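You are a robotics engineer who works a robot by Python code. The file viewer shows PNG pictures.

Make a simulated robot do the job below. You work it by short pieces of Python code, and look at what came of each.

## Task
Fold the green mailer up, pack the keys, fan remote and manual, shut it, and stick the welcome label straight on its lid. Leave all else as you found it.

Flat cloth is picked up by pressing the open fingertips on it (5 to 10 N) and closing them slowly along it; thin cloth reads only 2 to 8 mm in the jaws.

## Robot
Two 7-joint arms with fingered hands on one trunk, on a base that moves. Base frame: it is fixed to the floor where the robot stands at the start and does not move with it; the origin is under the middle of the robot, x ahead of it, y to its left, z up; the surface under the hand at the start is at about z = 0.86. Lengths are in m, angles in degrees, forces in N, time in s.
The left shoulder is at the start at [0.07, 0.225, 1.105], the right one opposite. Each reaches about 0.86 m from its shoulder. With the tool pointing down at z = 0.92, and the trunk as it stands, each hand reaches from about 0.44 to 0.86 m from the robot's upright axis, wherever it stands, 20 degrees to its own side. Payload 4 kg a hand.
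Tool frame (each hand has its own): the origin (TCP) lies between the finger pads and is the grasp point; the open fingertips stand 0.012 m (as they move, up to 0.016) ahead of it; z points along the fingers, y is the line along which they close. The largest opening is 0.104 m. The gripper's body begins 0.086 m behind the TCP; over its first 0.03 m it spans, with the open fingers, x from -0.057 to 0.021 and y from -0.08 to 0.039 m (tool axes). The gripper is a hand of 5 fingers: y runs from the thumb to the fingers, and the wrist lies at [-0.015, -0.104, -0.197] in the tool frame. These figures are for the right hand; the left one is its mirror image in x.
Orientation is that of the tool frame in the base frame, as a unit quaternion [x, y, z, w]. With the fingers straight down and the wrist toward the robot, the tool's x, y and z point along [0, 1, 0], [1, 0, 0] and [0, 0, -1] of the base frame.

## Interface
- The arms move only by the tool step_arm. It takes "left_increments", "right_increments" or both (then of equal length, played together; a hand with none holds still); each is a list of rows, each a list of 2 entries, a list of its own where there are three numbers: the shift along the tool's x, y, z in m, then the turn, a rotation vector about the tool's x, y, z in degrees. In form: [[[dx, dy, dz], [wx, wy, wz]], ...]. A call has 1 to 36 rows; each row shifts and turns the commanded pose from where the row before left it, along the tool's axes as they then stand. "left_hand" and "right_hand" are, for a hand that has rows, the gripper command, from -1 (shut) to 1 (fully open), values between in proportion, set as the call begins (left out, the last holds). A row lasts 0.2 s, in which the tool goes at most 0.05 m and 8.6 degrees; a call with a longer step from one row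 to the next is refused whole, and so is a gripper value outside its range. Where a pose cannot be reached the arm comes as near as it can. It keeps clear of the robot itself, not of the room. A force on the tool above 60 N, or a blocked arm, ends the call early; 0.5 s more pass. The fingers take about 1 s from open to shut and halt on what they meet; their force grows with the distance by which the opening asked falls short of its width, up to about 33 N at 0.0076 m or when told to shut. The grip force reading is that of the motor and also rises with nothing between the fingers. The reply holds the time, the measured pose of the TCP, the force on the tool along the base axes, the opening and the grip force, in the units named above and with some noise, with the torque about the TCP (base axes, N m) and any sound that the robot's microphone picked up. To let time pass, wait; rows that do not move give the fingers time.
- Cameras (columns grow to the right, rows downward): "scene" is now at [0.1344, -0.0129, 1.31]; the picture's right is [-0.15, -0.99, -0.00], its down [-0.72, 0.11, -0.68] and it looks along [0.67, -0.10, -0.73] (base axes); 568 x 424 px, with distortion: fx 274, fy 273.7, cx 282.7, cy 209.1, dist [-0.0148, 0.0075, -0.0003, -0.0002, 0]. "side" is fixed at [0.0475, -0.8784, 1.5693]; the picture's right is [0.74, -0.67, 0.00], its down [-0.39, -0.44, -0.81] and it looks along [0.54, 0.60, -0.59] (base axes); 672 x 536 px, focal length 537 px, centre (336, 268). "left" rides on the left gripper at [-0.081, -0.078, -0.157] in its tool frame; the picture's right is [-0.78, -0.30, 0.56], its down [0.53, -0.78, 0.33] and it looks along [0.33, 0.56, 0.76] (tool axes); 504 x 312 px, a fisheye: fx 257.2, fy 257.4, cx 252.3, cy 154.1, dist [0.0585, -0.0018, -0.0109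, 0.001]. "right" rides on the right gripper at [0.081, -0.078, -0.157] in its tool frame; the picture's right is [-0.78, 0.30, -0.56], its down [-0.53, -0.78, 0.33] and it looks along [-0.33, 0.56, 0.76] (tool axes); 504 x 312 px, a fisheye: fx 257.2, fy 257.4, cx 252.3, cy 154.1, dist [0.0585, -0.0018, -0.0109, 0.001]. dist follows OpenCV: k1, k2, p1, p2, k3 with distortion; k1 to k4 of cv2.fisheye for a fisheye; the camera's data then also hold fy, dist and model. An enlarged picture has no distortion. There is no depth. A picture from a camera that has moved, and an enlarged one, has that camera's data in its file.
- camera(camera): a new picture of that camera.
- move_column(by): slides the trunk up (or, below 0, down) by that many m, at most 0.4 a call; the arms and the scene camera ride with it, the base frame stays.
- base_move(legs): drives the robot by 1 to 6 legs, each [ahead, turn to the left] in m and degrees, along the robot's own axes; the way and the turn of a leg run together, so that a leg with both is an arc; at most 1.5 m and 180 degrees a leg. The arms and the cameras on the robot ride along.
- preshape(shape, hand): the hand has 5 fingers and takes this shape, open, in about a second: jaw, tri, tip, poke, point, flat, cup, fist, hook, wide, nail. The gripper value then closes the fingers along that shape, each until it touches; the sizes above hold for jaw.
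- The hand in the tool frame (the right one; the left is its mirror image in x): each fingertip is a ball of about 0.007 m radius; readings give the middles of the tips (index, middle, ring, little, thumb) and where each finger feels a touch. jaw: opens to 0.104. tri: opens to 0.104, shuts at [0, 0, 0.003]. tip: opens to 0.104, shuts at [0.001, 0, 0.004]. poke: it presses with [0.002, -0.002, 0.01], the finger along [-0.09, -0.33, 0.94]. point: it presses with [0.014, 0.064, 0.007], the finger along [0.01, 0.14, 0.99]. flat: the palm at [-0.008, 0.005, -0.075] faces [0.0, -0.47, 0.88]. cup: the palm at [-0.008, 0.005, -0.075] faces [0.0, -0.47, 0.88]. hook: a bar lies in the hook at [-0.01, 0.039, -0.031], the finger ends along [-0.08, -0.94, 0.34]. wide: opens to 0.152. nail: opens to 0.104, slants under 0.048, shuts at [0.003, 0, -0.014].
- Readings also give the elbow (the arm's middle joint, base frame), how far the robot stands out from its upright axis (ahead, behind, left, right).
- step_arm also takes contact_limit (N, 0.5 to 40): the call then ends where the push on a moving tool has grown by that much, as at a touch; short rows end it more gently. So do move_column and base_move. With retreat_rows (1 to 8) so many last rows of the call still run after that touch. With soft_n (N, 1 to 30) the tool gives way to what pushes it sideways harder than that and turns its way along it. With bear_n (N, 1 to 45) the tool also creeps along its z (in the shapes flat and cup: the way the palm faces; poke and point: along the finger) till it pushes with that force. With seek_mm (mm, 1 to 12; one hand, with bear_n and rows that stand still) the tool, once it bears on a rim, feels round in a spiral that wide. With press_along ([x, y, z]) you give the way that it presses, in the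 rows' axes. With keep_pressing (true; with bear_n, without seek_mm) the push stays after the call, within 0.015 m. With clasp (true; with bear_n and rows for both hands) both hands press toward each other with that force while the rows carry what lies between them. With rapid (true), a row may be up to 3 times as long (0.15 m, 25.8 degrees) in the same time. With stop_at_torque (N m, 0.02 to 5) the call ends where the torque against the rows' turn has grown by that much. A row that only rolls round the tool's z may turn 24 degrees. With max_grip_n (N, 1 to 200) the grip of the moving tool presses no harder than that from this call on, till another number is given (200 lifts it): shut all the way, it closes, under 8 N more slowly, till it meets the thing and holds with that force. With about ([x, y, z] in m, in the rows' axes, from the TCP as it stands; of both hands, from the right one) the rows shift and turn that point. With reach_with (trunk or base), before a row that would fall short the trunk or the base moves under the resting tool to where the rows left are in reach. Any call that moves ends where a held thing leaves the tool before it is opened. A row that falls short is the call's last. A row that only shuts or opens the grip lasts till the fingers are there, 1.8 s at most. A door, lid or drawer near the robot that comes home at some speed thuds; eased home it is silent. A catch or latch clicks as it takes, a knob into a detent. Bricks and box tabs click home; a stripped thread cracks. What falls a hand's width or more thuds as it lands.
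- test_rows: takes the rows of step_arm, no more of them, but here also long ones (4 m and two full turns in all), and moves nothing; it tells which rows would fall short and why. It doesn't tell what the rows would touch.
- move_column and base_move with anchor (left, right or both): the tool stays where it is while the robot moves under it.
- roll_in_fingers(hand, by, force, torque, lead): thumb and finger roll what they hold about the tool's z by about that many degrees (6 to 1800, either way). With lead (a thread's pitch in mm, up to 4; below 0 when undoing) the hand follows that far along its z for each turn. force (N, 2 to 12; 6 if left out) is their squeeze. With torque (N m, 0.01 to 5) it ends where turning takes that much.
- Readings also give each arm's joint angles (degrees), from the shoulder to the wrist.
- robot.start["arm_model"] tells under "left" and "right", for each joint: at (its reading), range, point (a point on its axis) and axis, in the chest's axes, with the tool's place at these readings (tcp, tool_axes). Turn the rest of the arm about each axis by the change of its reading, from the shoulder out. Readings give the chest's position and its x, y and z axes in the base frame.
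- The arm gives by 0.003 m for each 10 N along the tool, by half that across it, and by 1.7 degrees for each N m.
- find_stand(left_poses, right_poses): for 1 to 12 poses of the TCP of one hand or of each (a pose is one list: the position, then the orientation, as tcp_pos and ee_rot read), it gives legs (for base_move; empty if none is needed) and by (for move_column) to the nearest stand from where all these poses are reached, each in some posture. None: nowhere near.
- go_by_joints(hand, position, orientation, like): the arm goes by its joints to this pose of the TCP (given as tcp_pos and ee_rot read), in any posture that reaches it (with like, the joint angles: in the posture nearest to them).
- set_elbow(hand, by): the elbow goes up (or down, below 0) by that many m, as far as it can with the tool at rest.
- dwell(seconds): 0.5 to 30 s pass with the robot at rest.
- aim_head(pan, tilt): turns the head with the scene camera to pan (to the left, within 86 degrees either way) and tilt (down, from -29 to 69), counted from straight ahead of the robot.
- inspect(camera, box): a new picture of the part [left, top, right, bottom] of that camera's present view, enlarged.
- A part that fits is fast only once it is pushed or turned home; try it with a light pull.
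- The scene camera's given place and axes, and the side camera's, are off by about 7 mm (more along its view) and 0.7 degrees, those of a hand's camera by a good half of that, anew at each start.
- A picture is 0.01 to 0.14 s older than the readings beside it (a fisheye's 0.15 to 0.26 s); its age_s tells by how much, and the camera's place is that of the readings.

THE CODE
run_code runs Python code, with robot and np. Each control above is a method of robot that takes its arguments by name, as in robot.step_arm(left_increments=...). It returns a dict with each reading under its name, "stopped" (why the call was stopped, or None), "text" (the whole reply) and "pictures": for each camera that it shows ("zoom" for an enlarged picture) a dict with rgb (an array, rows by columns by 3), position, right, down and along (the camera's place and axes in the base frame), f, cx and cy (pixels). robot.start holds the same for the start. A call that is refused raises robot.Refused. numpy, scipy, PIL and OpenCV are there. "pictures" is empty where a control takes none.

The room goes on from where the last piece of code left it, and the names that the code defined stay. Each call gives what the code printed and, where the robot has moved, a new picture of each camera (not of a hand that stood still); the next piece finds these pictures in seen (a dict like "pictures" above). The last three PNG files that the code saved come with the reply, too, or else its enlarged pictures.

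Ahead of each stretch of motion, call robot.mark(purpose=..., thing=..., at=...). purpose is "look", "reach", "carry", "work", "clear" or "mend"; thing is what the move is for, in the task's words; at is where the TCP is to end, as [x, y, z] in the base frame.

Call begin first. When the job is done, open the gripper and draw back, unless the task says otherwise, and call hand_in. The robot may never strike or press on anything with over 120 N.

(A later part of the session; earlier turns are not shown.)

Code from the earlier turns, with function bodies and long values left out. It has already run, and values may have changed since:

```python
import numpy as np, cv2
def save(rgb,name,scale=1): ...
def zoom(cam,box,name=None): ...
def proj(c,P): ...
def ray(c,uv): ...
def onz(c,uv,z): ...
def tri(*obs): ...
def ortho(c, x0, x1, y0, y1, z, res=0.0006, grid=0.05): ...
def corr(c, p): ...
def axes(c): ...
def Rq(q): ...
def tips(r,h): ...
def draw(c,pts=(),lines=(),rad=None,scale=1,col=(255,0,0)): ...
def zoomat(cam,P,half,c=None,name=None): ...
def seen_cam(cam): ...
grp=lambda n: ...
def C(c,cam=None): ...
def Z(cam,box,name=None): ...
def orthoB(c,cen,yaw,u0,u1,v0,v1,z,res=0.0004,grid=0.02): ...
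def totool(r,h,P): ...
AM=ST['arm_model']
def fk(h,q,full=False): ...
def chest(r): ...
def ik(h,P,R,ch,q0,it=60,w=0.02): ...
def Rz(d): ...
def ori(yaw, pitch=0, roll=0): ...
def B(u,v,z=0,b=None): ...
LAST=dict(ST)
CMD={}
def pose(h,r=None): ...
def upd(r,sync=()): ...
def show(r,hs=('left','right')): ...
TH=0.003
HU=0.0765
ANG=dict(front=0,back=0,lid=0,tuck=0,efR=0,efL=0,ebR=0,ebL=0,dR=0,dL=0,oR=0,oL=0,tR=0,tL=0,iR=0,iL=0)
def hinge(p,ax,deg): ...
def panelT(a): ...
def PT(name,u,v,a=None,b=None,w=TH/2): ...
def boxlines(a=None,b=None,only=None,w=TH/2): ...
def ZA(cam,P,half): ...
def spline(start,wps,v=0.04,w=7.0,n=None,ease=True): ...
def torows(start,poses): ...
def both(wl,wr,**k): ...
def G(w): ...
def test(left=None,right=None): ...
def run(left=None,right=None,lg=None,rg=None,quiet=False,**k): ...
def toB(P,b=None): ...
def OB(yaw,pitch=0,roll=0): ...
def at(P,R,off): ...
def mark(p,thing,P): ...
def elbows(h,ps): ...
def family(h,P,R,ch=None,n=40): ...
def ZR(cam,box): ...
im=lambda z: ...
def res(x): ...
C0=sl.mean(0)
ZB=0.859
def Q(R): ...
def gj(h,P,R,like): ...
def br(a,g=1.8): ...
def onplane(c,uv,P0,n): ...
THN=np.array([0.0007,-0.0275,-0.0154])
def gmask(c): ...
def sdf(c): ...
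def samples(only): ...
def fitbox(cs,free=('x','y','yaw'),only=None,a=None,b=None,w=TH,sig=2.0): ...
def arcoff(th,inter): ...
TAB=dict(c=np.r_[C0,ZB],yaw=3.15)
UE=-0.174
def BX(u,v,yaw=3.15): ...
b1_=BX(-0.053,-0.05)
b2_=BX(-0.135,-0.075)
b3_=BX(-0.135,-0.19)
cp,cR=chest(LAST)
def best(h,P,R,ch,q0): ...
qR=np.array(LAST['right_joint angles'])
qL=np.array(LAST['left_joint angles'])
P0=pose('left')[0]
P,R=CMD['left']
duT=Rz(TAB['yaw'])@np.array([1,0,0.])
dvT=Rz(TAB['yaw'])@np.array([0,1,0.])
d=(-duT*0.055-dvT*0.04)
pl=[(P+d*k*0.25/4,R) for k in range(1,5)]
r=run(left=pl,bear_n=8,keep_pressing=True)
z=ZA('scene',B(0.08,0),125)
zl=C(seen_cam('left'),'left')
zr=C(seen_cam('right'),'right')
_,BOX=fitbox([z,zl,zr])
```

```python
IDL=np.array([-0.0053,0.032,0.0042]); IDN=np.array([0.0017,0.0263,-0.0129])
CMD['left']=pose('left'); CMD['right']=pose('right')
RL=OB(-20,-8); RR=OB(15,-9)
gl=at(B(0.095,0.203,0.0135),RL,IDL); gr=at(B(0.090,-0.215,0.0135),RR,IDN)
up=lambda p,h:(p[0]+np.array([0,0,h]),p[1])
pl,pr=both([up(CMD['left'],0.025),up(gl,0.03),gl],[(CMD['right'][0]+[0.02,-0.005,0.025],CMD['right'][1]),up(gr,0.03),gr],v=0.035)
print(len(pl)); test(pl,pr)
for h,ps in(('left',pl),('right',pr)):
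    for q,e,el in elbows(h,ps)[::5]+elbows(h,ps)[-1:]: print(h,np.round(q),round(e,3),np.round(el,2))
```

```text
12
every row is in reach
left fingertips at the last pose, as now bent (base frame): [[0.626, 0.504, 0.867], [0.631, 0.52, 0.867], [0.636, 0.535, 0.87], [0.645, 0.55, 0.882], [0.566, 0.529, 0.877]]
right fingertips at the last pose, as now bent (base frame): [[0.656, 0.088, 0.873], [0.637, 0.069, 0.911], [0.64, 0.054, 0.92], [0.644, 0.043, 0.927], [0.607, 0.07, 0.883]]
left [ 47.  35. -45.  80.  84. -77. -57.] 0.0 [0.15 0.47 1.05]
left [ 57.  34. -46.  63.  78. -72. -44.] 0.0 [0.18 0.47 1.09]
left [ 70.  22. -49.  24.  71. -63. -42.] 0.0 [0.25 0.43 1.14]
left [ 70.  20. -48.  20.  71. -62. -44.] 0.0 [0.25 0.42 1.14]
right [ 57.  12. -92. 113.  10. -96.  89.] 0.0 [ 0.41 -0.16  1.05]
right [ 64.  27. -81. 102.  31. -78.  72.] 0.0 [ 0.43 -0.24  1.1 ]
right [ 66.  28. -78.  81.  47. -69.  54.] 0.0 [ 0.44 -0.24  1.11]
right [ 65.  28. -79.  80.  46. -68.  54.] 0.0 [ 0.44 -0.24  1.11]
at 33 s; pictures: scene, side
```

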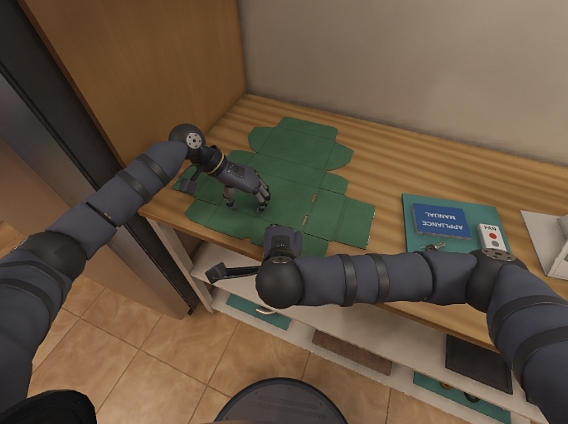

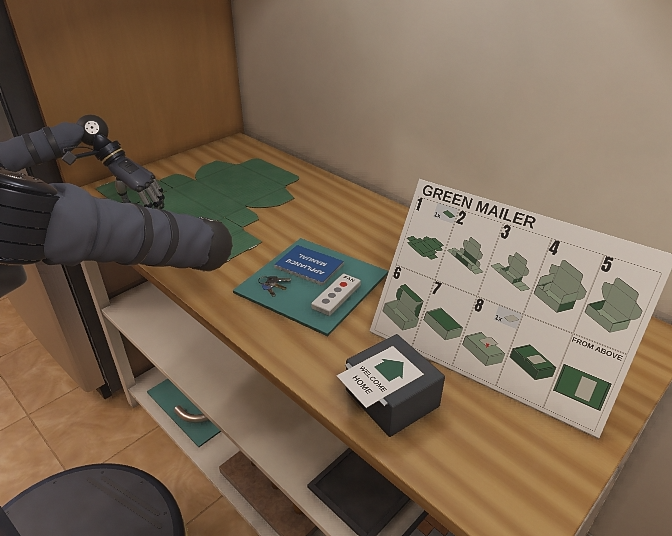

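```python
RL=OB(-4,-8); gl=at(B(0.093,0.202,0.0135),RL,IDL)
pl,pr=both([up(CMD['left'],0.025),up(gl,0.03),gl],[(CMD['right'][0]+[0.02,-0.005,0.025],CMD['right'][1]),up(gr,0.03),gr],v=0.035)
test(pl,pr)
mark('reach','green mailer',gl[0])
r=run(left=pl,right=pr)
TL=tips(LAST,'left');TR=tips(LAST,'right'); print(np.round(toB(TL),4)); print(np.round(toB(TR),4))
za=ZA('left',TL[0],60); zb=ZA('right',TR[0],60)
save(np.hstack([br(draw(za,lines=boxlines(w=TH))),br(draw(zb,lines=boxlines(w=TH)))]),'a.png')
```

```text
every row is in reach
left fingertips at the last pose, as now bent (base frame): [[0.624, 0.503, 0.867], [0.624, 0.52, 0.867], [0.625, 0.536, 0.871], [0.63, 0.552, 0.882], [0.559, 0.51, 0.878]]
right fingertips at the last pose, as now bent (base frame): [[0.656, 0.088, 0.873], [0.636, 0.069, 0.911], [0.64, 0.053, 0.92], [0.644, 0.043, 0.927], [0.607, 0.07, 0.883]]
left err mm [-3.2 -1.3 -4.8] deg 0.5 box [0.059  0.2084 0.0173]
right err mm [ 1.1 -2.5  0.2] deg 0.3 box [ 0.0643 -0.2265  0.0051]
t 37.2 stopped: None
   left_tcp_pos: [0.593, 0.5081, 0.8763]
   left_ee_rot: [0.704, 0.706, -0.051, -0.051]
   left_wrist_force: [1.3, -0.6, 1.2]
   left_moment: [0.0, -0.09, 0.02]
   left_gripper_width: 0.0501
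   left_grasp_force: 0.0
   left_fingertips: [[-0.0065, 0.0326, 0.0031], [0.011, 0.0326, 0.0039], [0.0271, 0.0323, -0.0002], [0.0428, 0.0352, -0.0116], [0.0002, -0.0329, 0.0021]]
   left_touch: [[-0.0103, 0.0333, 0.012], -, -, -, -]
   left_joint angles: [60.9, 26.0, -43.9, 42.7, 55.8, -62.3, -13.2]
   left_elbow: [0.2192, 0.4427, 1.0967]
   right_tcp_pos: [0.6325, 0.075, 0.8641]
   right_ee_rot: [0.577, 0.813, -0.063, -0.047]
   right_wrist_force: [-0.6, -0.4, 0.3]
   right_moment: [-0.01, -0.02, 0.03]
   right_gripper_width: 0.037
   right_grasp_force: 0.0
   right_fingertips: [[0.0017, 0.0263, -0.0129], [-0.0086, -0.0044, -0.0464], [-0.025, -0.0078, -0.0549], [-0.0362, -0.0083, -0.0622], [0.002, -0.027, -0.0145]]
   right_joint angles: [65.1, 28.4, -79.2, 80.6, 46.2, -67.4, 54.8]
   right_elbow: [0.4375, -0.2455, 1.109]
   left joints allow a turn about the tool's z of: [20.0, -80.0]
   right joints allow a turn about the tool's z of: [90.0, -90.0]
[[0.0903 0.1995 0.0095]
 [0.0915 0.217  0.0088]
 [0.093  0.233  0.0129]
 [0.0987 0.2483 0.0237]
 [0.0263 0.2111 0.02  ]]
[[ 0.0909 -0.2177  0.0137]
 [ 0.0693 -0.2342  0.0516]
 [ 0.0715 -0.2506  0.0605]
 [ 0.075  -0.2613  0.0677]
 [ 0.0402 -0.2308  0.0237]]
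at 37 s; pictures: scene, right, left, side, a.png
```

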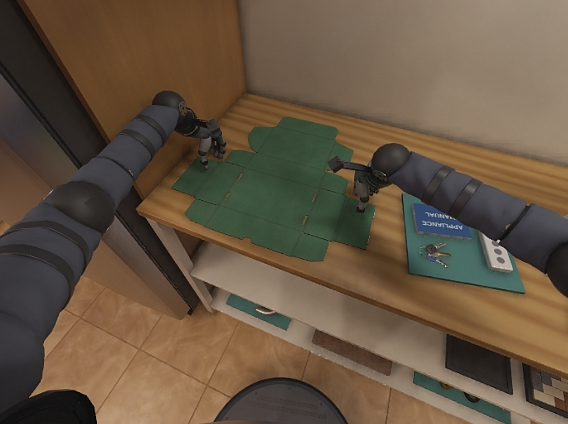

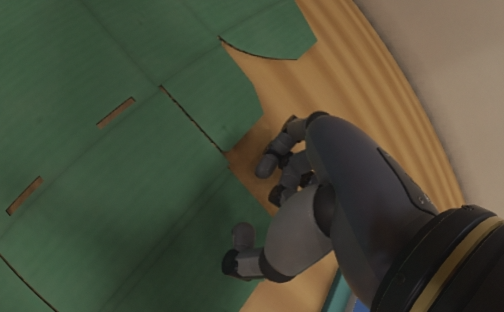

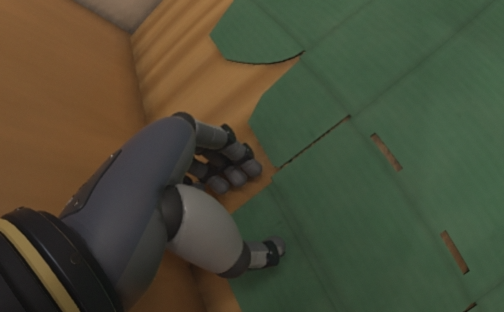

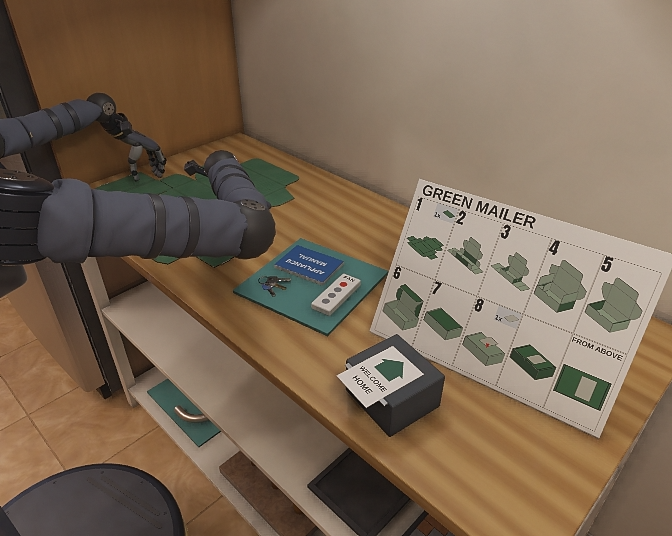

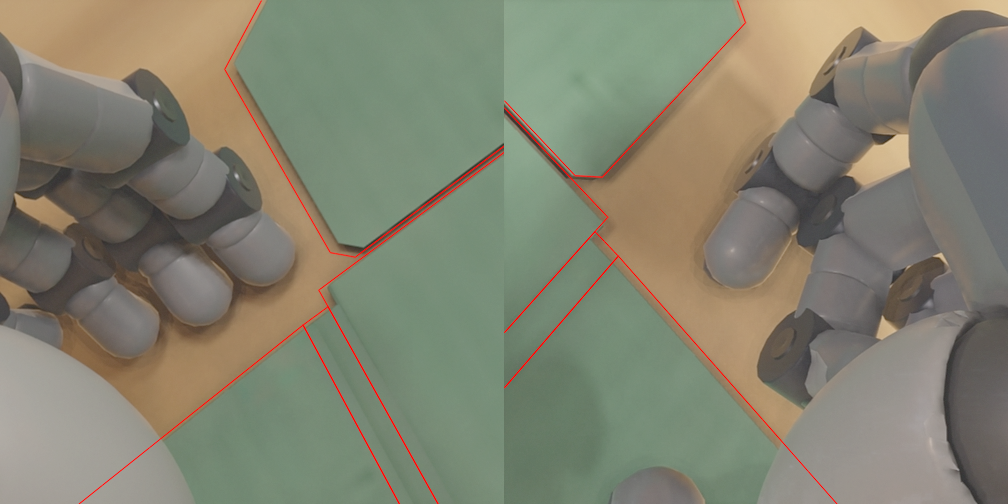

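```python
CMD['left']=pose('left'); CMD['right']=pose('right')
b1_=BX(-0.056,-0.05)
IDL=np.array(LAST['left_fingertips'][0])
l0=at(B(0.086,0.194,0.0095),RL,IDL); r0=at(B(0.0815,-0.217,0.0137),RR,IDN)
l1=at(B(0.085,0.193,0.0095,b1_),ori(3.15-4,-8),IDL); r1=at(B(0.0805,-0.217,0.0137,b1_),ori(3.15+15,-9),IDN)
a=spline(l0,[l1],n=9); b=spline(r0,[r1],n=9)
pl=[CMD['left'],CMD['left'],l0]+a; pr=[CMD['right'],CMD['right'],r0]+b
mark('carry','green mailer',l1[0])
r=run(left=pl,right=pr,bear_n=2)
BOX=b1_
z=ZA('scene',B(0.08,0),125); zl=C(seen_cam('left'),'left'); zr=C(seen_cam('right'),'right')
_,BOX=fitbox([z,zl,zr]); print(toB(BOX['c'],TAB))
save(draw(z,lines=boxlines(w=TH)+[[B(UE,-.4,0,TAB),B(UE,.307,0,TAB)]],scale=2),'a.png')
```

```text
left err mm [-0.2  0.1  3.8] deg 0.3 box [-0.0025  0.1503  0.0209]
right err mm [-1.9  1.5 -3.6] deg 0.2 box [-0.0142 -0.2757  0.0015]
t 40.0 stopped: None
   left_tcp_pos: [0.5362, 0.4453, 0.8799]
   left_ee_rot: [0.709, 0.702, -0.049, -0.05]
   left_wrist_force: [0.5, 0.4, -0.7]
   left_moment: [-0.01, -0.04, 0.02]
   left_gripper_width: 0.0498
   left_grasp_force: 0.1
   left_fingertips: [[-0.0063, 0.0311, 0.0042], [0.011, 0.0326, 0.0039], [0.0271, 0.0323, -0.0002], [0.0428, 0.0352, -0.0116], [0.0002, -0.0329, 0.0021]]
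   left_touch: [[-0.0097, 0.0326, 0.0122], -, -, -, -]
   left_joint angles: [49.0, 35.6, -44.0, 74.6, 51.0, -68.4, 5.3]
   left_elbow: [0.1522, 0.4732, 1.0633]
   right_tcp_pos: [0.5582, 0.0197, 0.8605]
   right_ee_rot: [0.584, 0.808, -0.062, -0.046]
   right_wrist_force: [0.5, -0.1, 2.7]
   right_moment: [0.02, -0.11, 0.03]
   right_gripper_width: 0.0373
   right_grasp_force: 0.2
   right_fingertips: [[0.0016, 0.0253, -0.0137], [-0.0086, -0.0044, -0.0464], [-0.025, -0.0078, -0.0549], [-0.0362, -0.0083, -0.0622], [0.002, -0.027, -0.0145]]
   right_touch: [[0.0052, 0.0308, -0.0073], -, -, -, -]
   right_joint angles: [59.3, 41.2, -78.9, 103.1, 40.4, -72.4, 64.8]
   right_elbow: [0.4114, -0.316, 1.1004]
   left joints allow a turn about the tool's z of: [60.0, -120.0]
   right joints allow a turn about the tool's z of: [130.0, -190.0]
fit [0.5193 0.2493 0.859 ] 9.51 {} inliers 0.32
[-0.03008669 -0.04294024  0.        ]
at 40 s; pictures: scene, right, left, side, a.png
```

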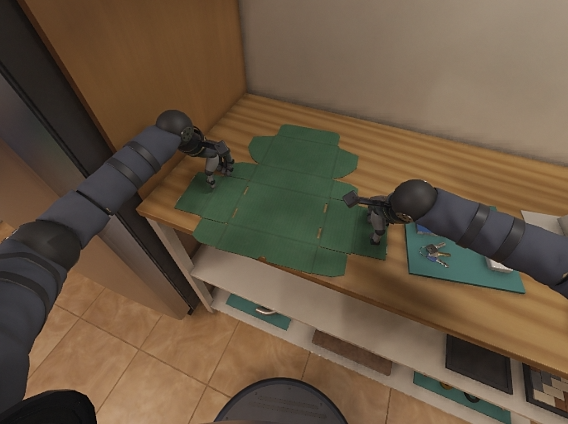

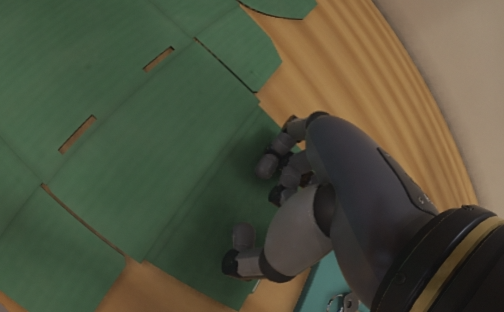

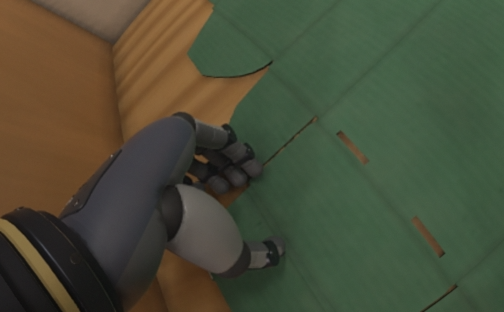

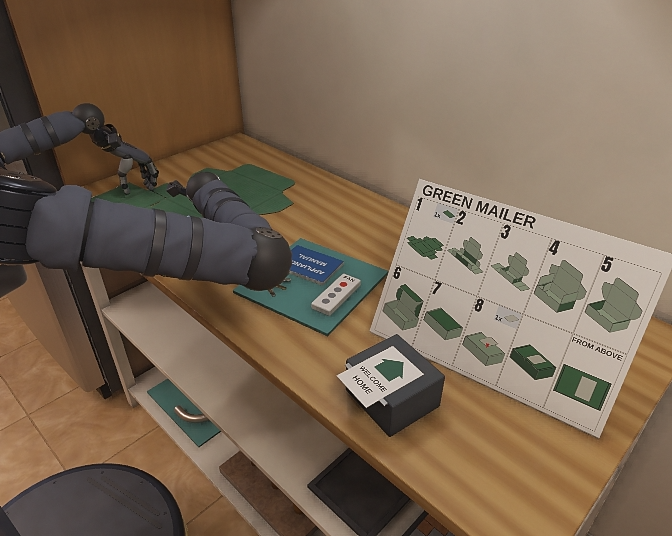

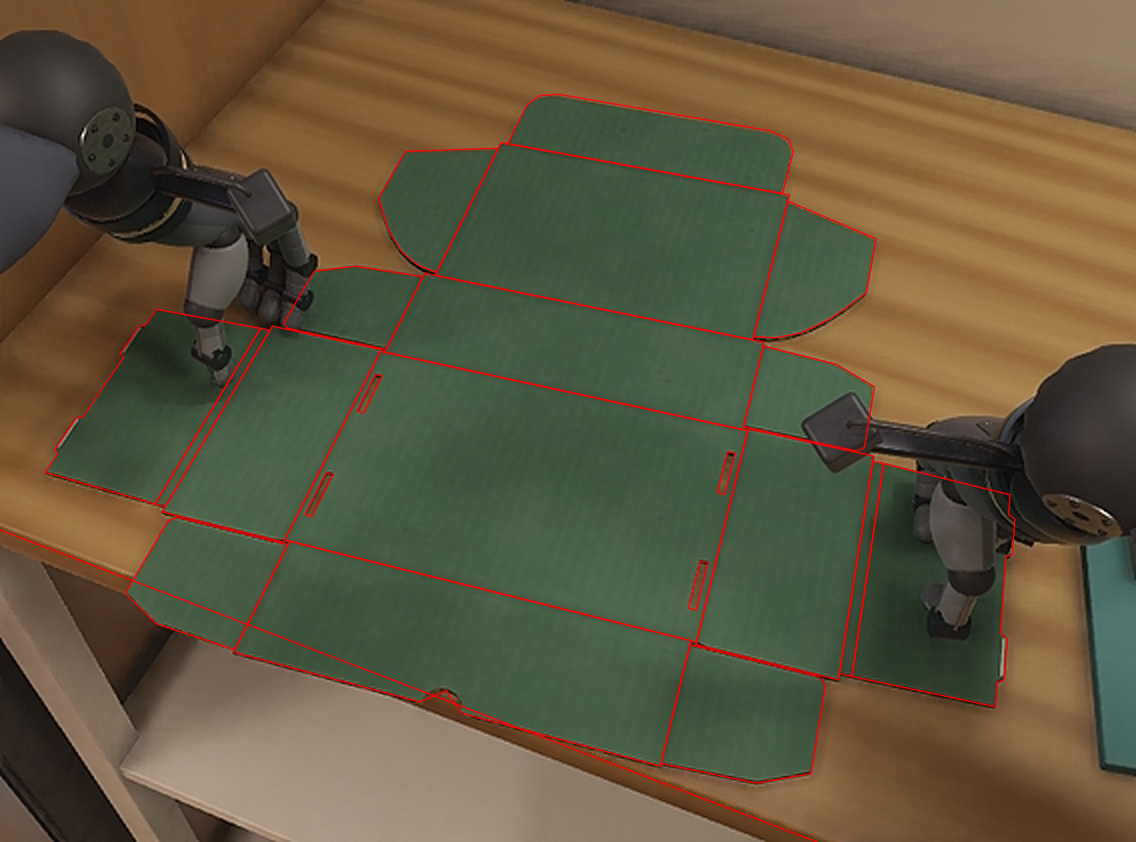

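```python
CMD['left']=pose('left'); CMD['right']=pose('right')
RR=ori(3.15+15,-5)
g=at(B(0.089,-0.215,0.0125),RR,IDN)
mark('mend','green mailer',g[0])
pr=spline(CMD['right'],[up(CMD['right'],0.008),up(g,0.007),g],v=0.02)
r=run(right=pr,quiet=True); print(np.round(toB(tips(LAST,'right')[0]),4))
r=run(right=spline(CMD['right'],[up(g,-0.008)],v=0.002,ease=False),contact_limit=2.5)
t0=tips(LAST,'right')[0]; print(np.round(toB(t0),4))
zb=ZA('right',t0,60); save(br(draw(zb,lines=boxlines(w=TH))),'a.png')
```

```text
[ 0.0883 -0.216   0.0137]
right err mm [-0.7 -1.7  2.3] deg 0.4 box [ 0.0613 -0.2224 -0.0038]
t 43.1 stopped: stopped in row 4 (right hand): the force on the tool changed by as much as was asked; the commanded pose now lies on the row's line, as far along as the tool got
   right_tcp_pos: [0.6165, 0.0401, 0.8552]
   right_ee_rot: [0.585, 0.81, -0.038, -0.026]
   right_wrist_force: [-0.4, -0.7, 0.5]
   right_moment: [-0.01, 0.01, 0.0]
   right_gripper_width: 0.038
   right_grasp_force: 0.1
   right_fingertips: [[0.0016, 0.0256, -0.0139], [-0.0086, -0.0044, -0.0464], [-0.025, -0.0078, -0.0549], [-0.0362, -0.0083, -0.0622], [0.002, -0.027, -0.0145]]
   right_joint angles: [60.3, 35.4, -77.4, 90.5, 38.8, -67.0, 59.5]
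   right_elbow: [0.4234, -0.2846, 1.0953]
   right joints allow a turn about the tool's z of: [120.0, -120.0]
   stopped in row 4 (right hand): the force on the tool changed by as much as was asked; the commanded pose now lies on the row's line, as far along as the tool got
[ 0.0875 -0.2167  0.0077]
at 43 s; pictures: scene, right, side, a.png
```

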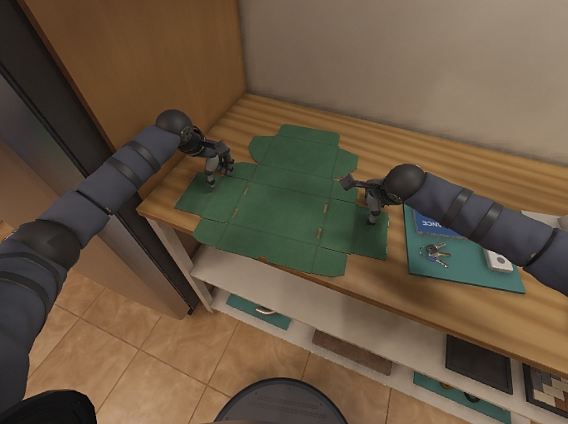

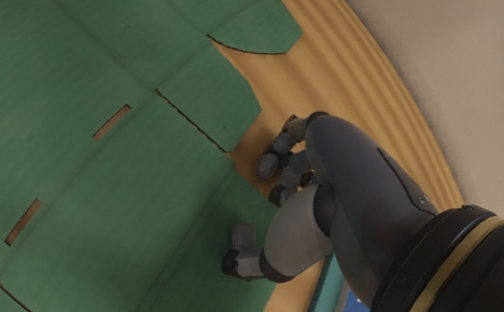

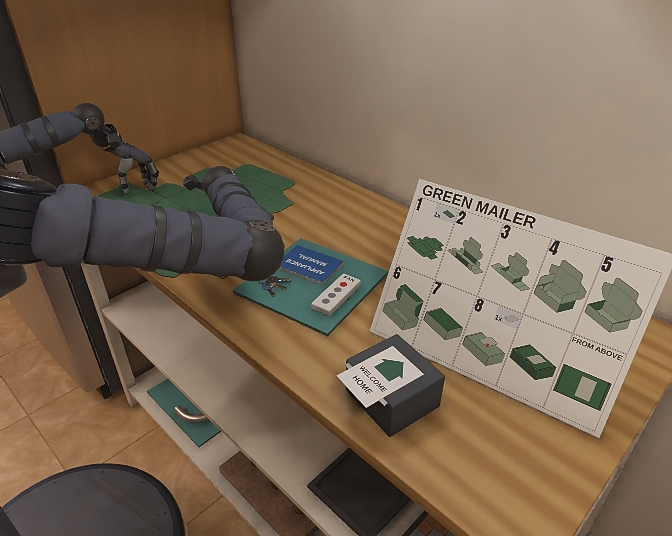

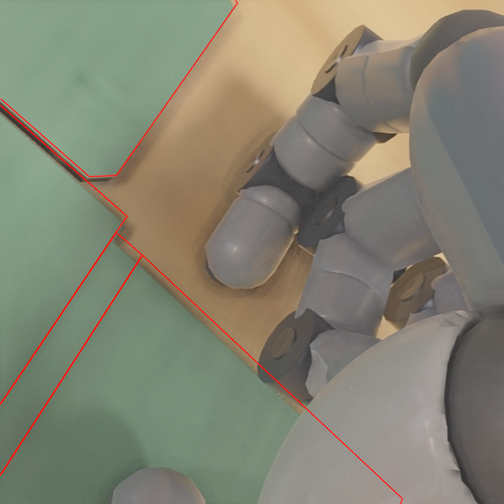

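```python
piv=B(0.085,0.193); yw=2.6
bn=dict(c=piv-Rz(yw)@np.array([0.085,0.193,0]),yaw=yw); print(toB(bn['c'],TAB))
P,R=CMD['right']; t1=B(0.0805,-0.217,0,bn); d=t1-t0; d[2]=0
mark('carry','green mailer',P+d)
s0=(P+[0,0,-0.0008],R)
pr=[s0]+spline(s0,[(s0[0]+d,R)],v=0.008)
r=run(right=pr)
BOX=bn
z=ZA('scene',B(0.08,0),125); zl=C(seen_cam('left'),'left'); zr=C(seen_cam('right'),'right')
_,BOX=fitbox([z,zl,zr]); print(toB(BOX['c'],TAB))
save(draw(z,lines=boxlines(w=TH)+[[B(UE,-.4,0,TAB),B(UE,.307,0,TAB)]],scale=2),'a.png')
t0=tips(LAST,'right')[0]; print(np.round(toB(t0),4)); zb=ZA('right',t0,60); save(br(draw(zb,lines=boxlines(w=TH))),'b.png')
```

```text
[-0.05383109 -0.03388956  0.        ]
right err mm [0.7 0.9 0.8] deg 0.1 box [ 0.0059 -0.2185 -0.0038]
t 45.8 stopped: None
   right_tcp_pos: [0.5612, 0.0348, 0.8552]
   right_ee_rot: [0.584, 0.81, -0.037, -0.026]
   right_wrist_force: [1.4, 0.8, 1.9]
   right_moment: [0.03, -0.05, -0.01]
   right_gripper_width: 0.0377
   right_grasp_force: 0.0
   right_fingertips: [[0.0006, 0.027, -0.0137], [-0.0086, -0.0044, -0.0464], [-0.025, -0.0078, -0.0549], [-0.0362, -0.0083, -0.0622], [0.002, -0.027, -0.0145]]
   right_touch: [[0.0045, 0.0223, -0.0071], -, -, -, -]
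   right_joint angles: [56.8, 38.8, -77.6, 102.8, 34.0, -72.4, 66.6]
   right_elbow: [0.4095, -0.3085, 1.0859]
   right joints allow a turn about the tool's z of: [130.0, -200.0]
fit [0.4979 0.2573 0.859 ] 2.26 {} inliers 0.32
[-0.05107378 -0.03375902  0.        ]
[ 0.0814 -0.2164  0.0074]
at 46 s; pictures: scene, right, side, a.png, b.png
```

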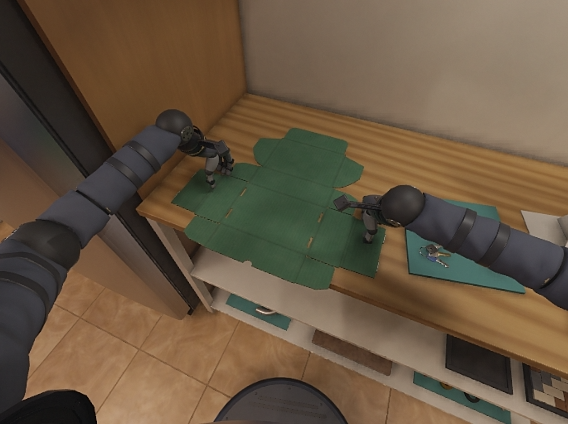

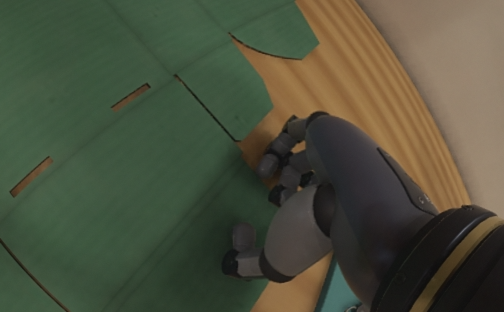

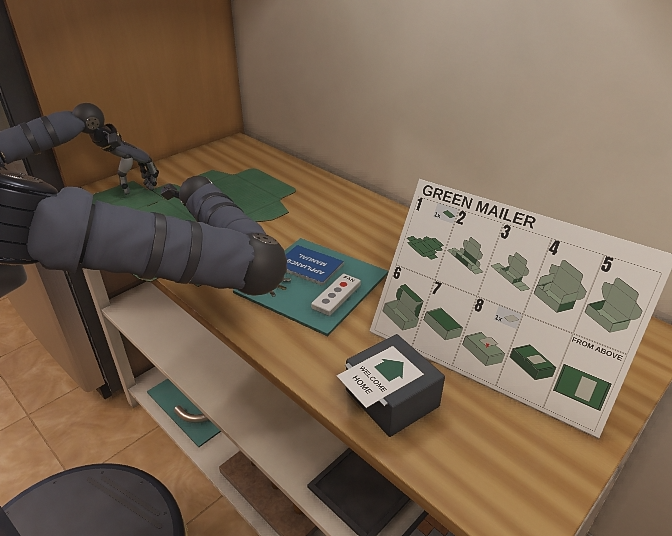

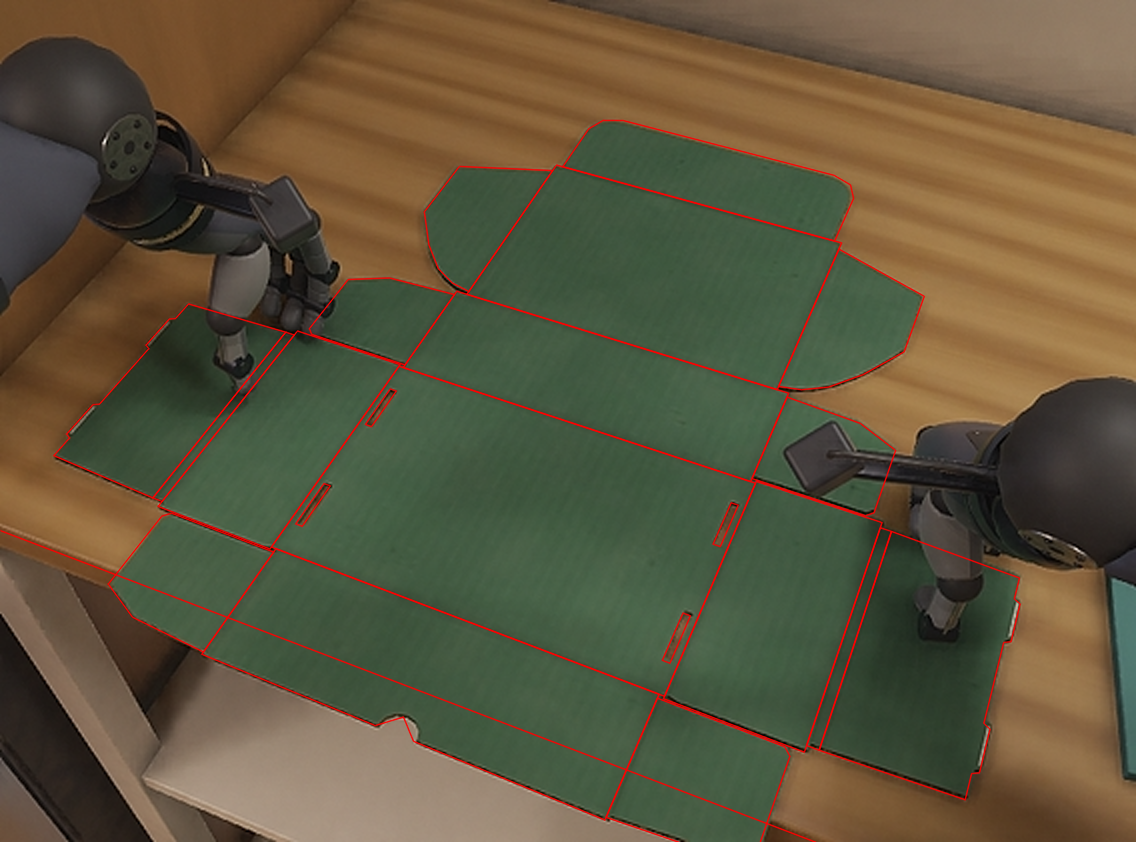

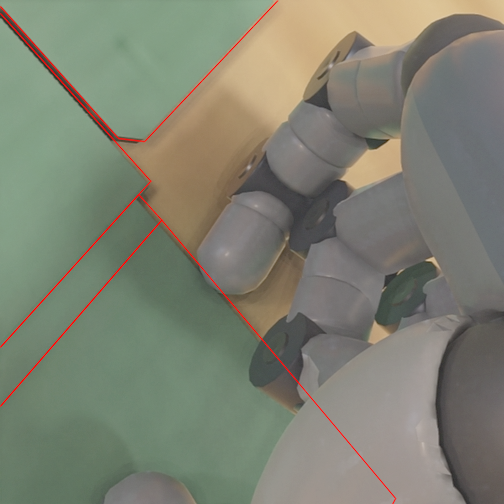

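```python
CMD['left']=pose('left'); CMD['right']=pose('right')
THN=np.array([0.002,-0.0275,-0.0145])
HOLD=(B(0.0,0.06,0.021),OB(-70))
Rf=OB(30,32)
h0=at(B(-0.166,-0.088,-0.011),Rf,THN); h1=at(B(-0.141,-0.08,-0.011),Rf,THN)
mid=at(B(-0.15,-0.115,0.03),OB(28,24),THN)
pl,pr=both([up(CMD['left'],0.02),up(HOLD,0.018),HOLD],[(CMD['right'][0]+[0.004,0,0.02],CMD['right'][1]),mid,up(h0,0.012),h0],v=0.035)
print(len(pl)); test(pl,pr)
for h,ps in(('left',pl),('right',pr)):
    for q,e,el in elbows(h,ps)[::5]+elbows(h,ps)[-1:]: print(h,np.round(q),round(e,3),np.round(el,2))
for p,R in pr: print(np.round(toB(p+R@THN),3),np.round(toB(p+R@IDN),3))
```

```text
14
every row is in reach
left fingertips at the last pose, as now bent (base frame): [[0.502, 0.285, 0.877], [0.517, 0.292, 0.877], [0.532, 0.298, 0.881], [0.548, 0.301, 0.893], [0.483, 0.348, 0.878]]
right fingertips at the last pose, as now bent (base frame): [[0.375, 0.187, 0.875], [0.344, 0.156, 0.887], [0.346, 0.138, 0.893], [0.348, 0.127, 0.898], [0.336, 0.163, 0.848]]
left [ 50.  36. -44.  75.  52. -70.   5.] 0.0 [0.15 0.48 1.07]
left [ 50.  38. -46.  78.  69. -69. -21.] 0.0 [0.15 0.48 1.07]
left [ 51.  36. -49.  81.  83. -73. -47.] 0.0 [0.16 0.47 1.07]
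left [ 51.  34. -51.  76.  87. -74. -59.] 0.0 [0.16 0.47 1.06]
right [ 58.  39. -77. 103.  35. -73.  66.] 0.0 [ 0.41 -0.31  1.09]
right [ 52.  38. -80. 120.  13. -78.  76.] 0.0 [ 0.4  -0.31  1.07]
right [ 38.  22. -89. 124. -22. -90.  78.] 0.0 [ 0.35 -0.24  0.98]
right [ 29.  19. -90. 115. -39. -81.  81.] 0.0 [ 0.31 -0.23  0.95]
[ 0.031 -0.23   0.023] [ 0.083 -0.216  0.017]
[ 0.032 -0.23   0.034] [ 0.084 -0.215  0.028]
[ 0.024 -0.227  0.035] [ 0.075 -0.211  0.032]
[ 0.008 -0.219  0.036] [ 0.059 -0.202  0.036]
[-0.013 -0.208  0.036] [ 0.037 -0.19   0.039]
[-0.038 -0.195  0.036] [ 0.012 -0.175  0.042]
[-0.065 -0.179  0.035] [-0.016 -0.159  0.044]
[-0.091 -0.162  0.034] [-0.043 -0.141  0.046]
[-0.116 -0.145  0.033] [-0.069 -0.123  0.048]
[-0.136 -0.129  0.032] [-0.091 -0.106  0.049]
[-0.151 -0.114  0.03 ] [-0.107 -0.091  0.05 ]
[-0.163 -0.095  0.016] [-0.121 -0.072  0.04 ]
[-0.166 -0.088 -0.002] [-0.126 -0.065  0.025]
[-0.166 -0.088 -0.011] [-0.126 -0.065  0.016]
at 46 s; pictures: scene, side
```

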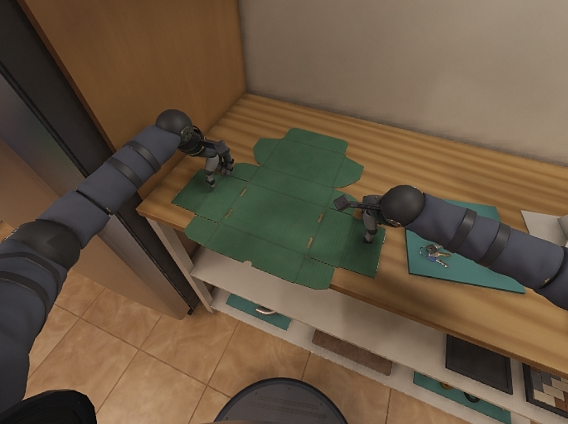

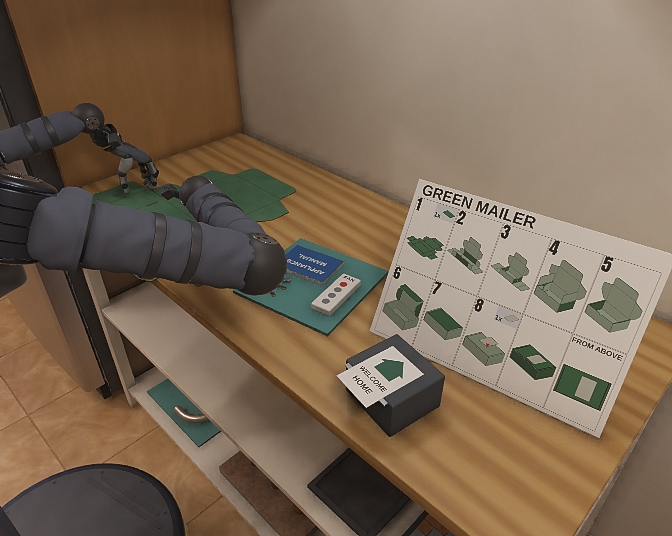

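```python
mark('reach','green mailer',h1[0])
r=run(left=pl,right=pr)
r=run(left=[pose('left')]*4 if not CMD.update(left=pose('left')) else None,bear_n=8,keep_pressing=True)
T=tips(LAST,'right'); print(np.round(toB(T),4))
zl=C(seen_cam('left'),'left'); zr=C(seen_cam('right'),'right'); z=ZA('scene',B(0.08,0),125)
_,BOX=fitbox([z,zl,zr])
zb=ZA('right',T[4],70); za=ZA('left',T[4],70)
save(np.hstack([br(draw(zb,lines=boxlines(w=TH))),br(draw(za,lines=boxlines(w=TH)))]),'a.png')
```

```text
left err mm [-0.4 -0.1  1.8] deg 0.3 box [-0.0004  0.06    0.0228]
right err mm [-1.   1.  -1.6] deg 0.3 box [-0.1391 -0.0732 -0.0103]
t 49.1 stopped: None
   left_tcp_pos: [0.4951, 0.3172, 0.8818]
   left_ee_rot: [0.981, 0.192, 0.002, -0.002]
   left_wrist_force: [-0.1, -0.2, -0.3]
   left_moment: [0.02, 0.0, 0.01]
   left_gripper_width: 0.0502
   left_grasp_force: 0.1
   left_fingertips: [[-0.0057, 0.0324, 0.0041], [0.011, 0.0326, 0.0039], [0.0271, 0.0323, -0.0002], [0.0428, 0.0352, -0.0116], [0.0002, -0.0329, 0.0021]]
   left_joint angles: [47.8, 32.0, -45.0, 77.0, 82.6, -77.6, -58.8]
   left_elbow: [0.164, 0.4582, 1.0496]
   right_tcp_pos: [0.3618, 0.1787, 0.8487]
   right_ee_rot: [0.464, 0.841, 0.241, 0.136]
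   right_wrist_force: [0.1, 0.3, -0.2]
   right_moment: [0.02, -0.01, -0.03]
   right_gripper_width: 0.0378
   right_grasp_force: 0.1
   right_fingertips: [[0.002, 0.0257, -0.0133], [-0.0086, -0.0044, -0.0464], [-0.025, -0.0078, -0.0549], [-0.0362, -0.0083, -0.0622], [0.002, -0.027, -0.0145]]
   right_joint angles: [40.4, 17.5, -102.1, 114.5, -33.4, -88.5, 90.7]
   right_elbow: [0.3539, -0.2095, 0.9882]
   left joints allow a turn about the tool's z of: [120.0, -160.0]
   right joints allow a turn about the tool's z of: [70.0, -120.0]
left err mm [ 0.  -0.5 -7.1] deg 0.2 box [-0.0004  0.0595  0.0157]
t 50.4 stopped: None
   left_tcp_pos: [0.4951, 0.3167, 0.8747]
   left_ee_rot: [0.981, 0.193, 0.002, -0.001]
   left_wrist_force: [-0.1, -0.1, 9.7]
   left_mean force: [-0.43, 0.18, 3.92]
   left_still pressing with: 8
   left_moment: [0.08, 0.12, -0.01]
   left_gripper_width: 0.0501
   left_grasp_force: 0.1
   left_fingertips: [[-0.0057, 0.0324, 0.0041], [0.011, 0.0326, 0.0039], [0.0271, 0.0323, -0.0002], [0.0428, 0.0352, -0.0116], [0.0002, -0.0329, 0.0021]]
   left_touch: [[-0.0082, 0.0329, 0.0124], [0.0061, 0.0309, 0.0114], -, -, [-0.0042, -0.0369, 0.0125]]
   left_joint angles: [47.3, 31.6, -45.0, 76.0, 82.4, -77.0, -59.7]
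   left_elbow: [0.1623, 0.4523, 1.0514]
   left joints allow a turn about the tool's z of: [120.0, -150.0]
[[-0.1273 -0.0639  0.0161]
 [-0.1594 -0.0945  0.0282]
 [-0.1577 -0.1124  0.0337]
 [-0.1558 -0.1242  0.0396]
 [-0.1665 -0.0866 -0.0109]]
fit [0.498  0.2576 0.859 ] 2.33 {} inliers 0.44
at 50 s; pictures: scene, right, left, side, a.png
```

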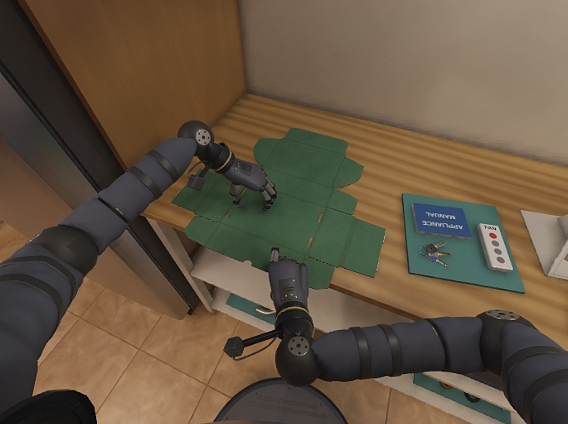

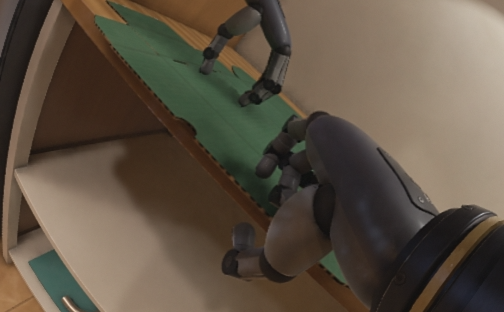

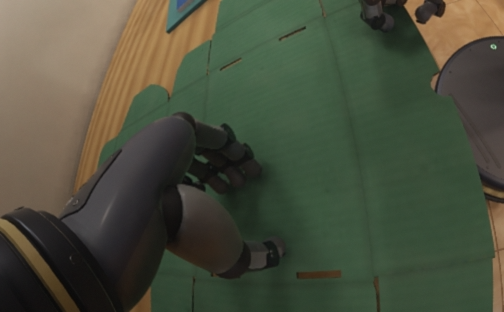

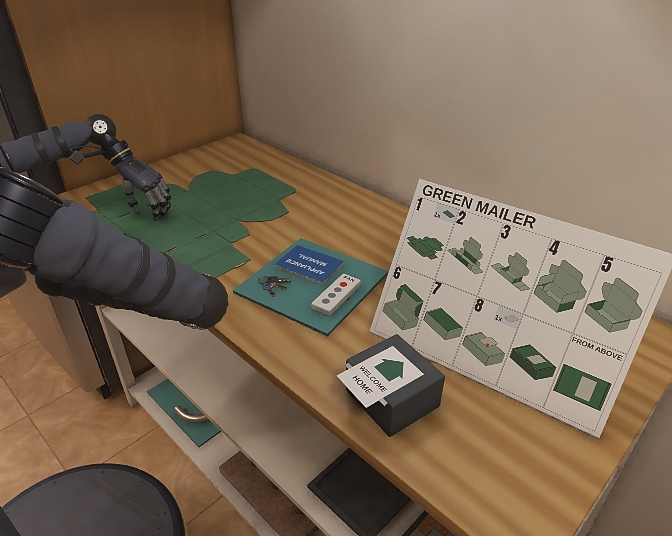

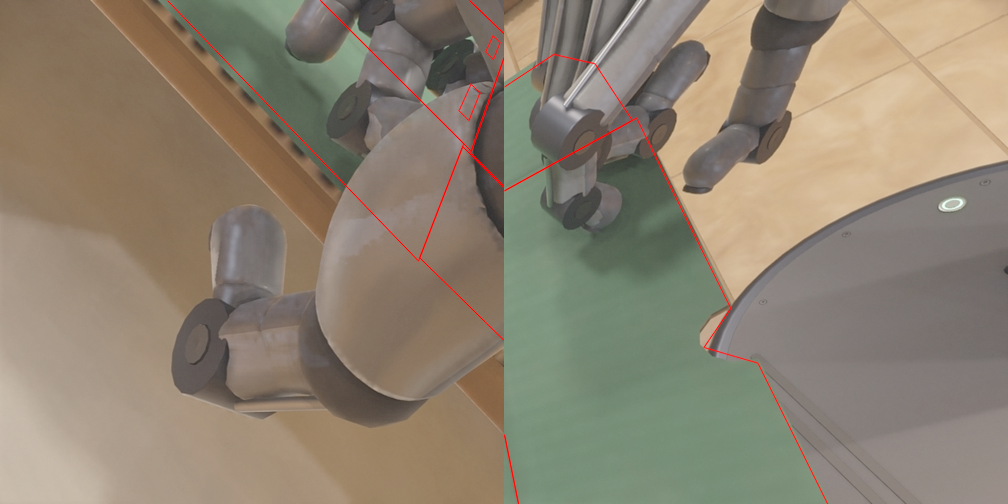

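```python
def frontpt(th,r=0.063,v=-0.08,off=0.0095):
    t=np.radians(th); return B(-HU-r*np.cos(t)-off*np.sin(t),v,TH/2+r*np.sin(t)-off*np.cos(t))
CMD['right']=pose('right')
w=[at(B(-0.150,-0.083,-0.011),OB(30,32),THN),at(frontpt(0)+[0,0,-0.002],OB(30,32),THN)]+[at(frontpt(th),OB(30,32-12*th/105),THN) for th in(8,20,35,50,65,80,93,105)]
pr=spline(CMD['right'],w,v=0.013)
print(len(pr)); test(right=pr)
mark('work','green mailer',w[-1][0])
r=run(right=pr)
print(LAST['left_wrist_force'])
a=dict(ANG); a['front']=105
zl=C(seen_cam('left'),'left'); zr=C(seen_cam('right'),'right'); z=ZA('scene',B(0.0,0),100); zs=ZA('side',B(0,0),110)
a,BOX=fitbox([z,zl,zr,zs],free=('x','y','yaw','front'),a=a)
save(np.hstack([draw(z,lines=boxlines(a,w=TH)),draw(zs,lines=boxlines(a,w=TH))[:421]]),'a.png')
```

```text
14
every row is in reach
right fingertips at the last pose, as now bent (base frame): [[0.476, 0.201, 0.94], [0.448, 0.17, 0.961], [0.452, 0.154, 0.968], [0.455, 0.143, 0.974], [0.433, 0.174, 0.924]]
right err mm [ 0.5  0.9 -1.1] deg 0.2 box [-0.0412 -0.0655  0.0595]
t 53.7 stopped: None
   right_tcp_pos: [0.4595, 0.1905, 0.9185]
   right_ee_rot: [0.475, 0.863, 0.152, 0.082]
   right_wrist_force: [-0.1, 0.4, -0.2]
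   right_moment: [-0.03, -0.02, 0.02]
   right_gripper_width: 0.0375
   right_grasp_force: 0.0
   right_fingertips: [[0.002, 0.0257, -0.0133], [-0.0086, -0.0044, -0.0464], [-0.025, -0.0078, -0.0549], [-0.0362, -0.0083, -0.0622], [0.0008, -0.0273, -0.0148]]
   right_joint angles: [54.2, 21.1, -85.4, 114.9, 0.9, -81.4, 77.6]
   right_elbow: [0.4111, -0.2113, 1.05]
   right joints allow a turn about the tool's z of: [60.0, -80.0]
[-0.3, -0.6, 7.7]
fit [0.52   0.2551 0.859 ] 7.59 {'front': np.float64(127.0)} inliers 0.07
at 54 s; pictures: scene, right, side, a.png
```

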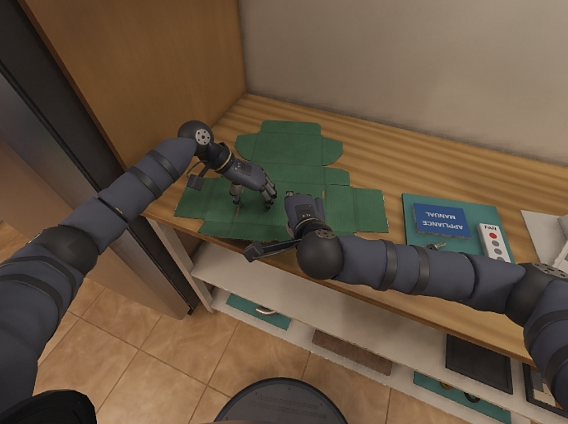

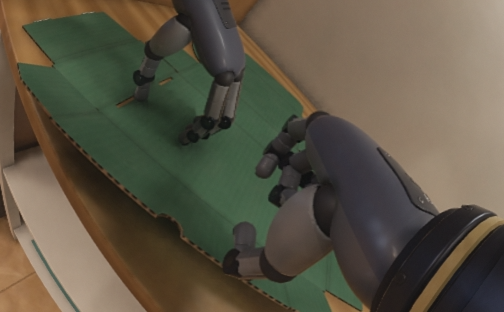

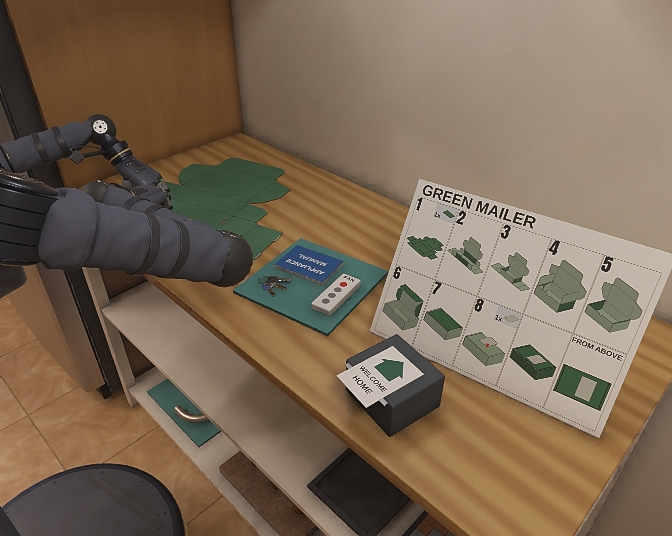

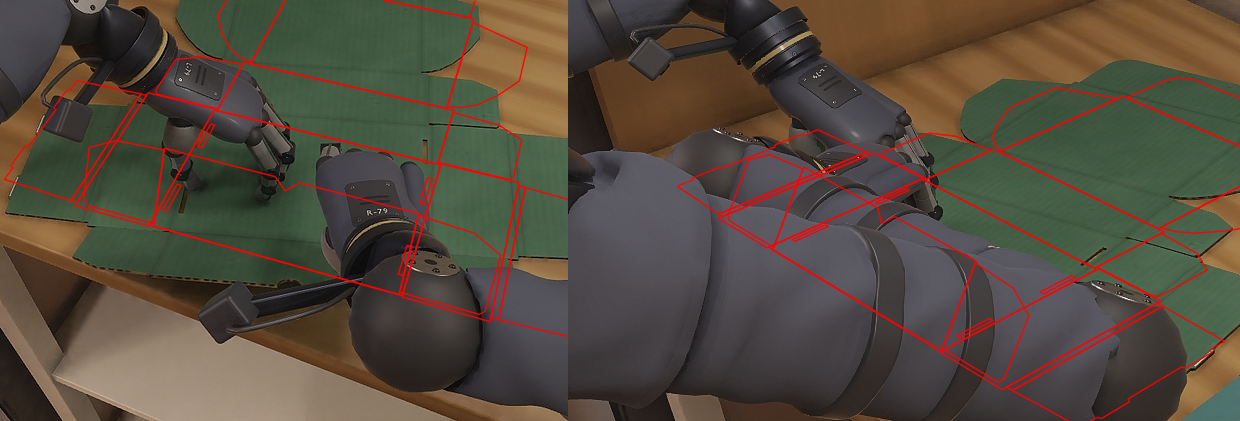

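```python
a=dict(ANG); a['front']=30
piv=np.array([0.495,0.325,ZB]); bb=dict(c=piv-Rz(22)@np.array([0,0.07,0]),yaw=22)
z=ZA('scene',B(0.05,0),125)
a,bb=fitbox([z],free=('x','y','yaw'),a=a,b=bb,sig=5)
a,bb=fitbox([z,zl,zr],free=('x','y','yaw','front'),a=a,b=bb)
save(draw(z,lines=boxlines(a,bb,w=TH)+[[B(UE,-.4,0,TAB),B(UE,.307,0,TAB)]],scale=2),'a.png')
save(np.vstack([draw(zl,lines=boxlines(a,bb,w=TH),scale=2),draw(zr,lines=boxlines(a,bb,w=TH),scale=2)]),'b.png')
print(np.round(toB(tips(LAST,'right'),bb),4)); print(np.round(toB(tips(LAST,'left'),bb),4)); print(r['text'])
```

```text
fit [0.5417 0.2576 0.859 ] 20.58 {} inliers 0.75
fit [0.5432 0.258  0.859 ] 20.28 {'front': np.float64(26.5)} inliers 0.43
[[-0.0831 -0.0283  0.0808]
 [-0.1196 -0.047   0.1016]
 [-0.1221 -0.0644  0.1084]
 [-0.1226 -0.076   0.1151]
 [-0.1321 -0.04    0.0641]]
[[-0.0295  0.0368  0.0113]
 [-0.0131  0.0381  0.0116]
 [ 0.003   0.0389  0.0157]
 [ 0.0188  0.0366  0.0272]
 [-0.0251  0.1041  0.0121]]
time_s: 53.7
left_tcp_pos: [0.4953, 0.3153, 0.8743]
left_ee_rot: [0.981, 0.192, 0.001, 0.003]
left_wrist_force: [-0.3, -0.6, 7.7]
left_still pressing with: 8
left_moment: [-0.11, 0.05, -0.06]
left_gripper_width: 0.0516
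left_grasp_force: 0.0
left_shape: jaw
left_fingertips: [[-0.0055, 0.0333, 0.0042], [0.011, 0.0326, 0.0039], [0.0271, 0.0323, -0.0002], [0.0428, 0.0352, -0.0116], [0.0011, -0.0338, 0.003]]
left_touch: [[-0.0096, 0.0352, 0.0123], -, -, -, [-0.0032, -0.0382, 0.0115]]
left_joint angles: [47.2, 31.6, -44.9, 76.0, 82.7, -77.1, -59.8]
left_elbow: [0.158, 0.4536, 1.0462]
right_tcp_pos: [0.4595, 0.1905, 0.9185]
right_ee_rot: [0.475, 0.863, 0.152, 0.082]
right_wrist_force: [-0.1, 0.4, -0.2]
right_moment: [-0.03, -0.02, 0.02]
right_gripper_width: 0.0375
right_grasp_force: 0.0
right_shape: nail
right_fingertips: [[0.002, 0.0257, -0.0133], [-0.0086, -0.0044, -0.0464], [-0.025, -0.0078, -0.0549], [-0.0362, -0.0083, -0.0622], [0.0008, -0.0273, -0.0148]]
right_joint angles: [54.2, 21.1, -85.4, 114.9, 0.9, -81.4, 77.6]
right_elbow: [0.4111, -0.2113, 1.05]
right joints allow a turn about the tool's z of: [60.0, -80.0]
trunk travel left (down, up): [-0.727, 0.213]
robot x, y, heading: [0.001, 0.0013, 17.4]
stands out: [0.63, 0.27, 0.466, 0.384]
chest position: [-0.0005, -0.0006, 1.2311]
chest axes: [[0.953, 0.3031, 0.0008], [-0.3031, 0.953, 0.0001], [-0.0007, -0.0003, 1.0]]
head pan, tilt: [8.1, 51.9]
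at 54 s; pictures: a.png, b.png
```

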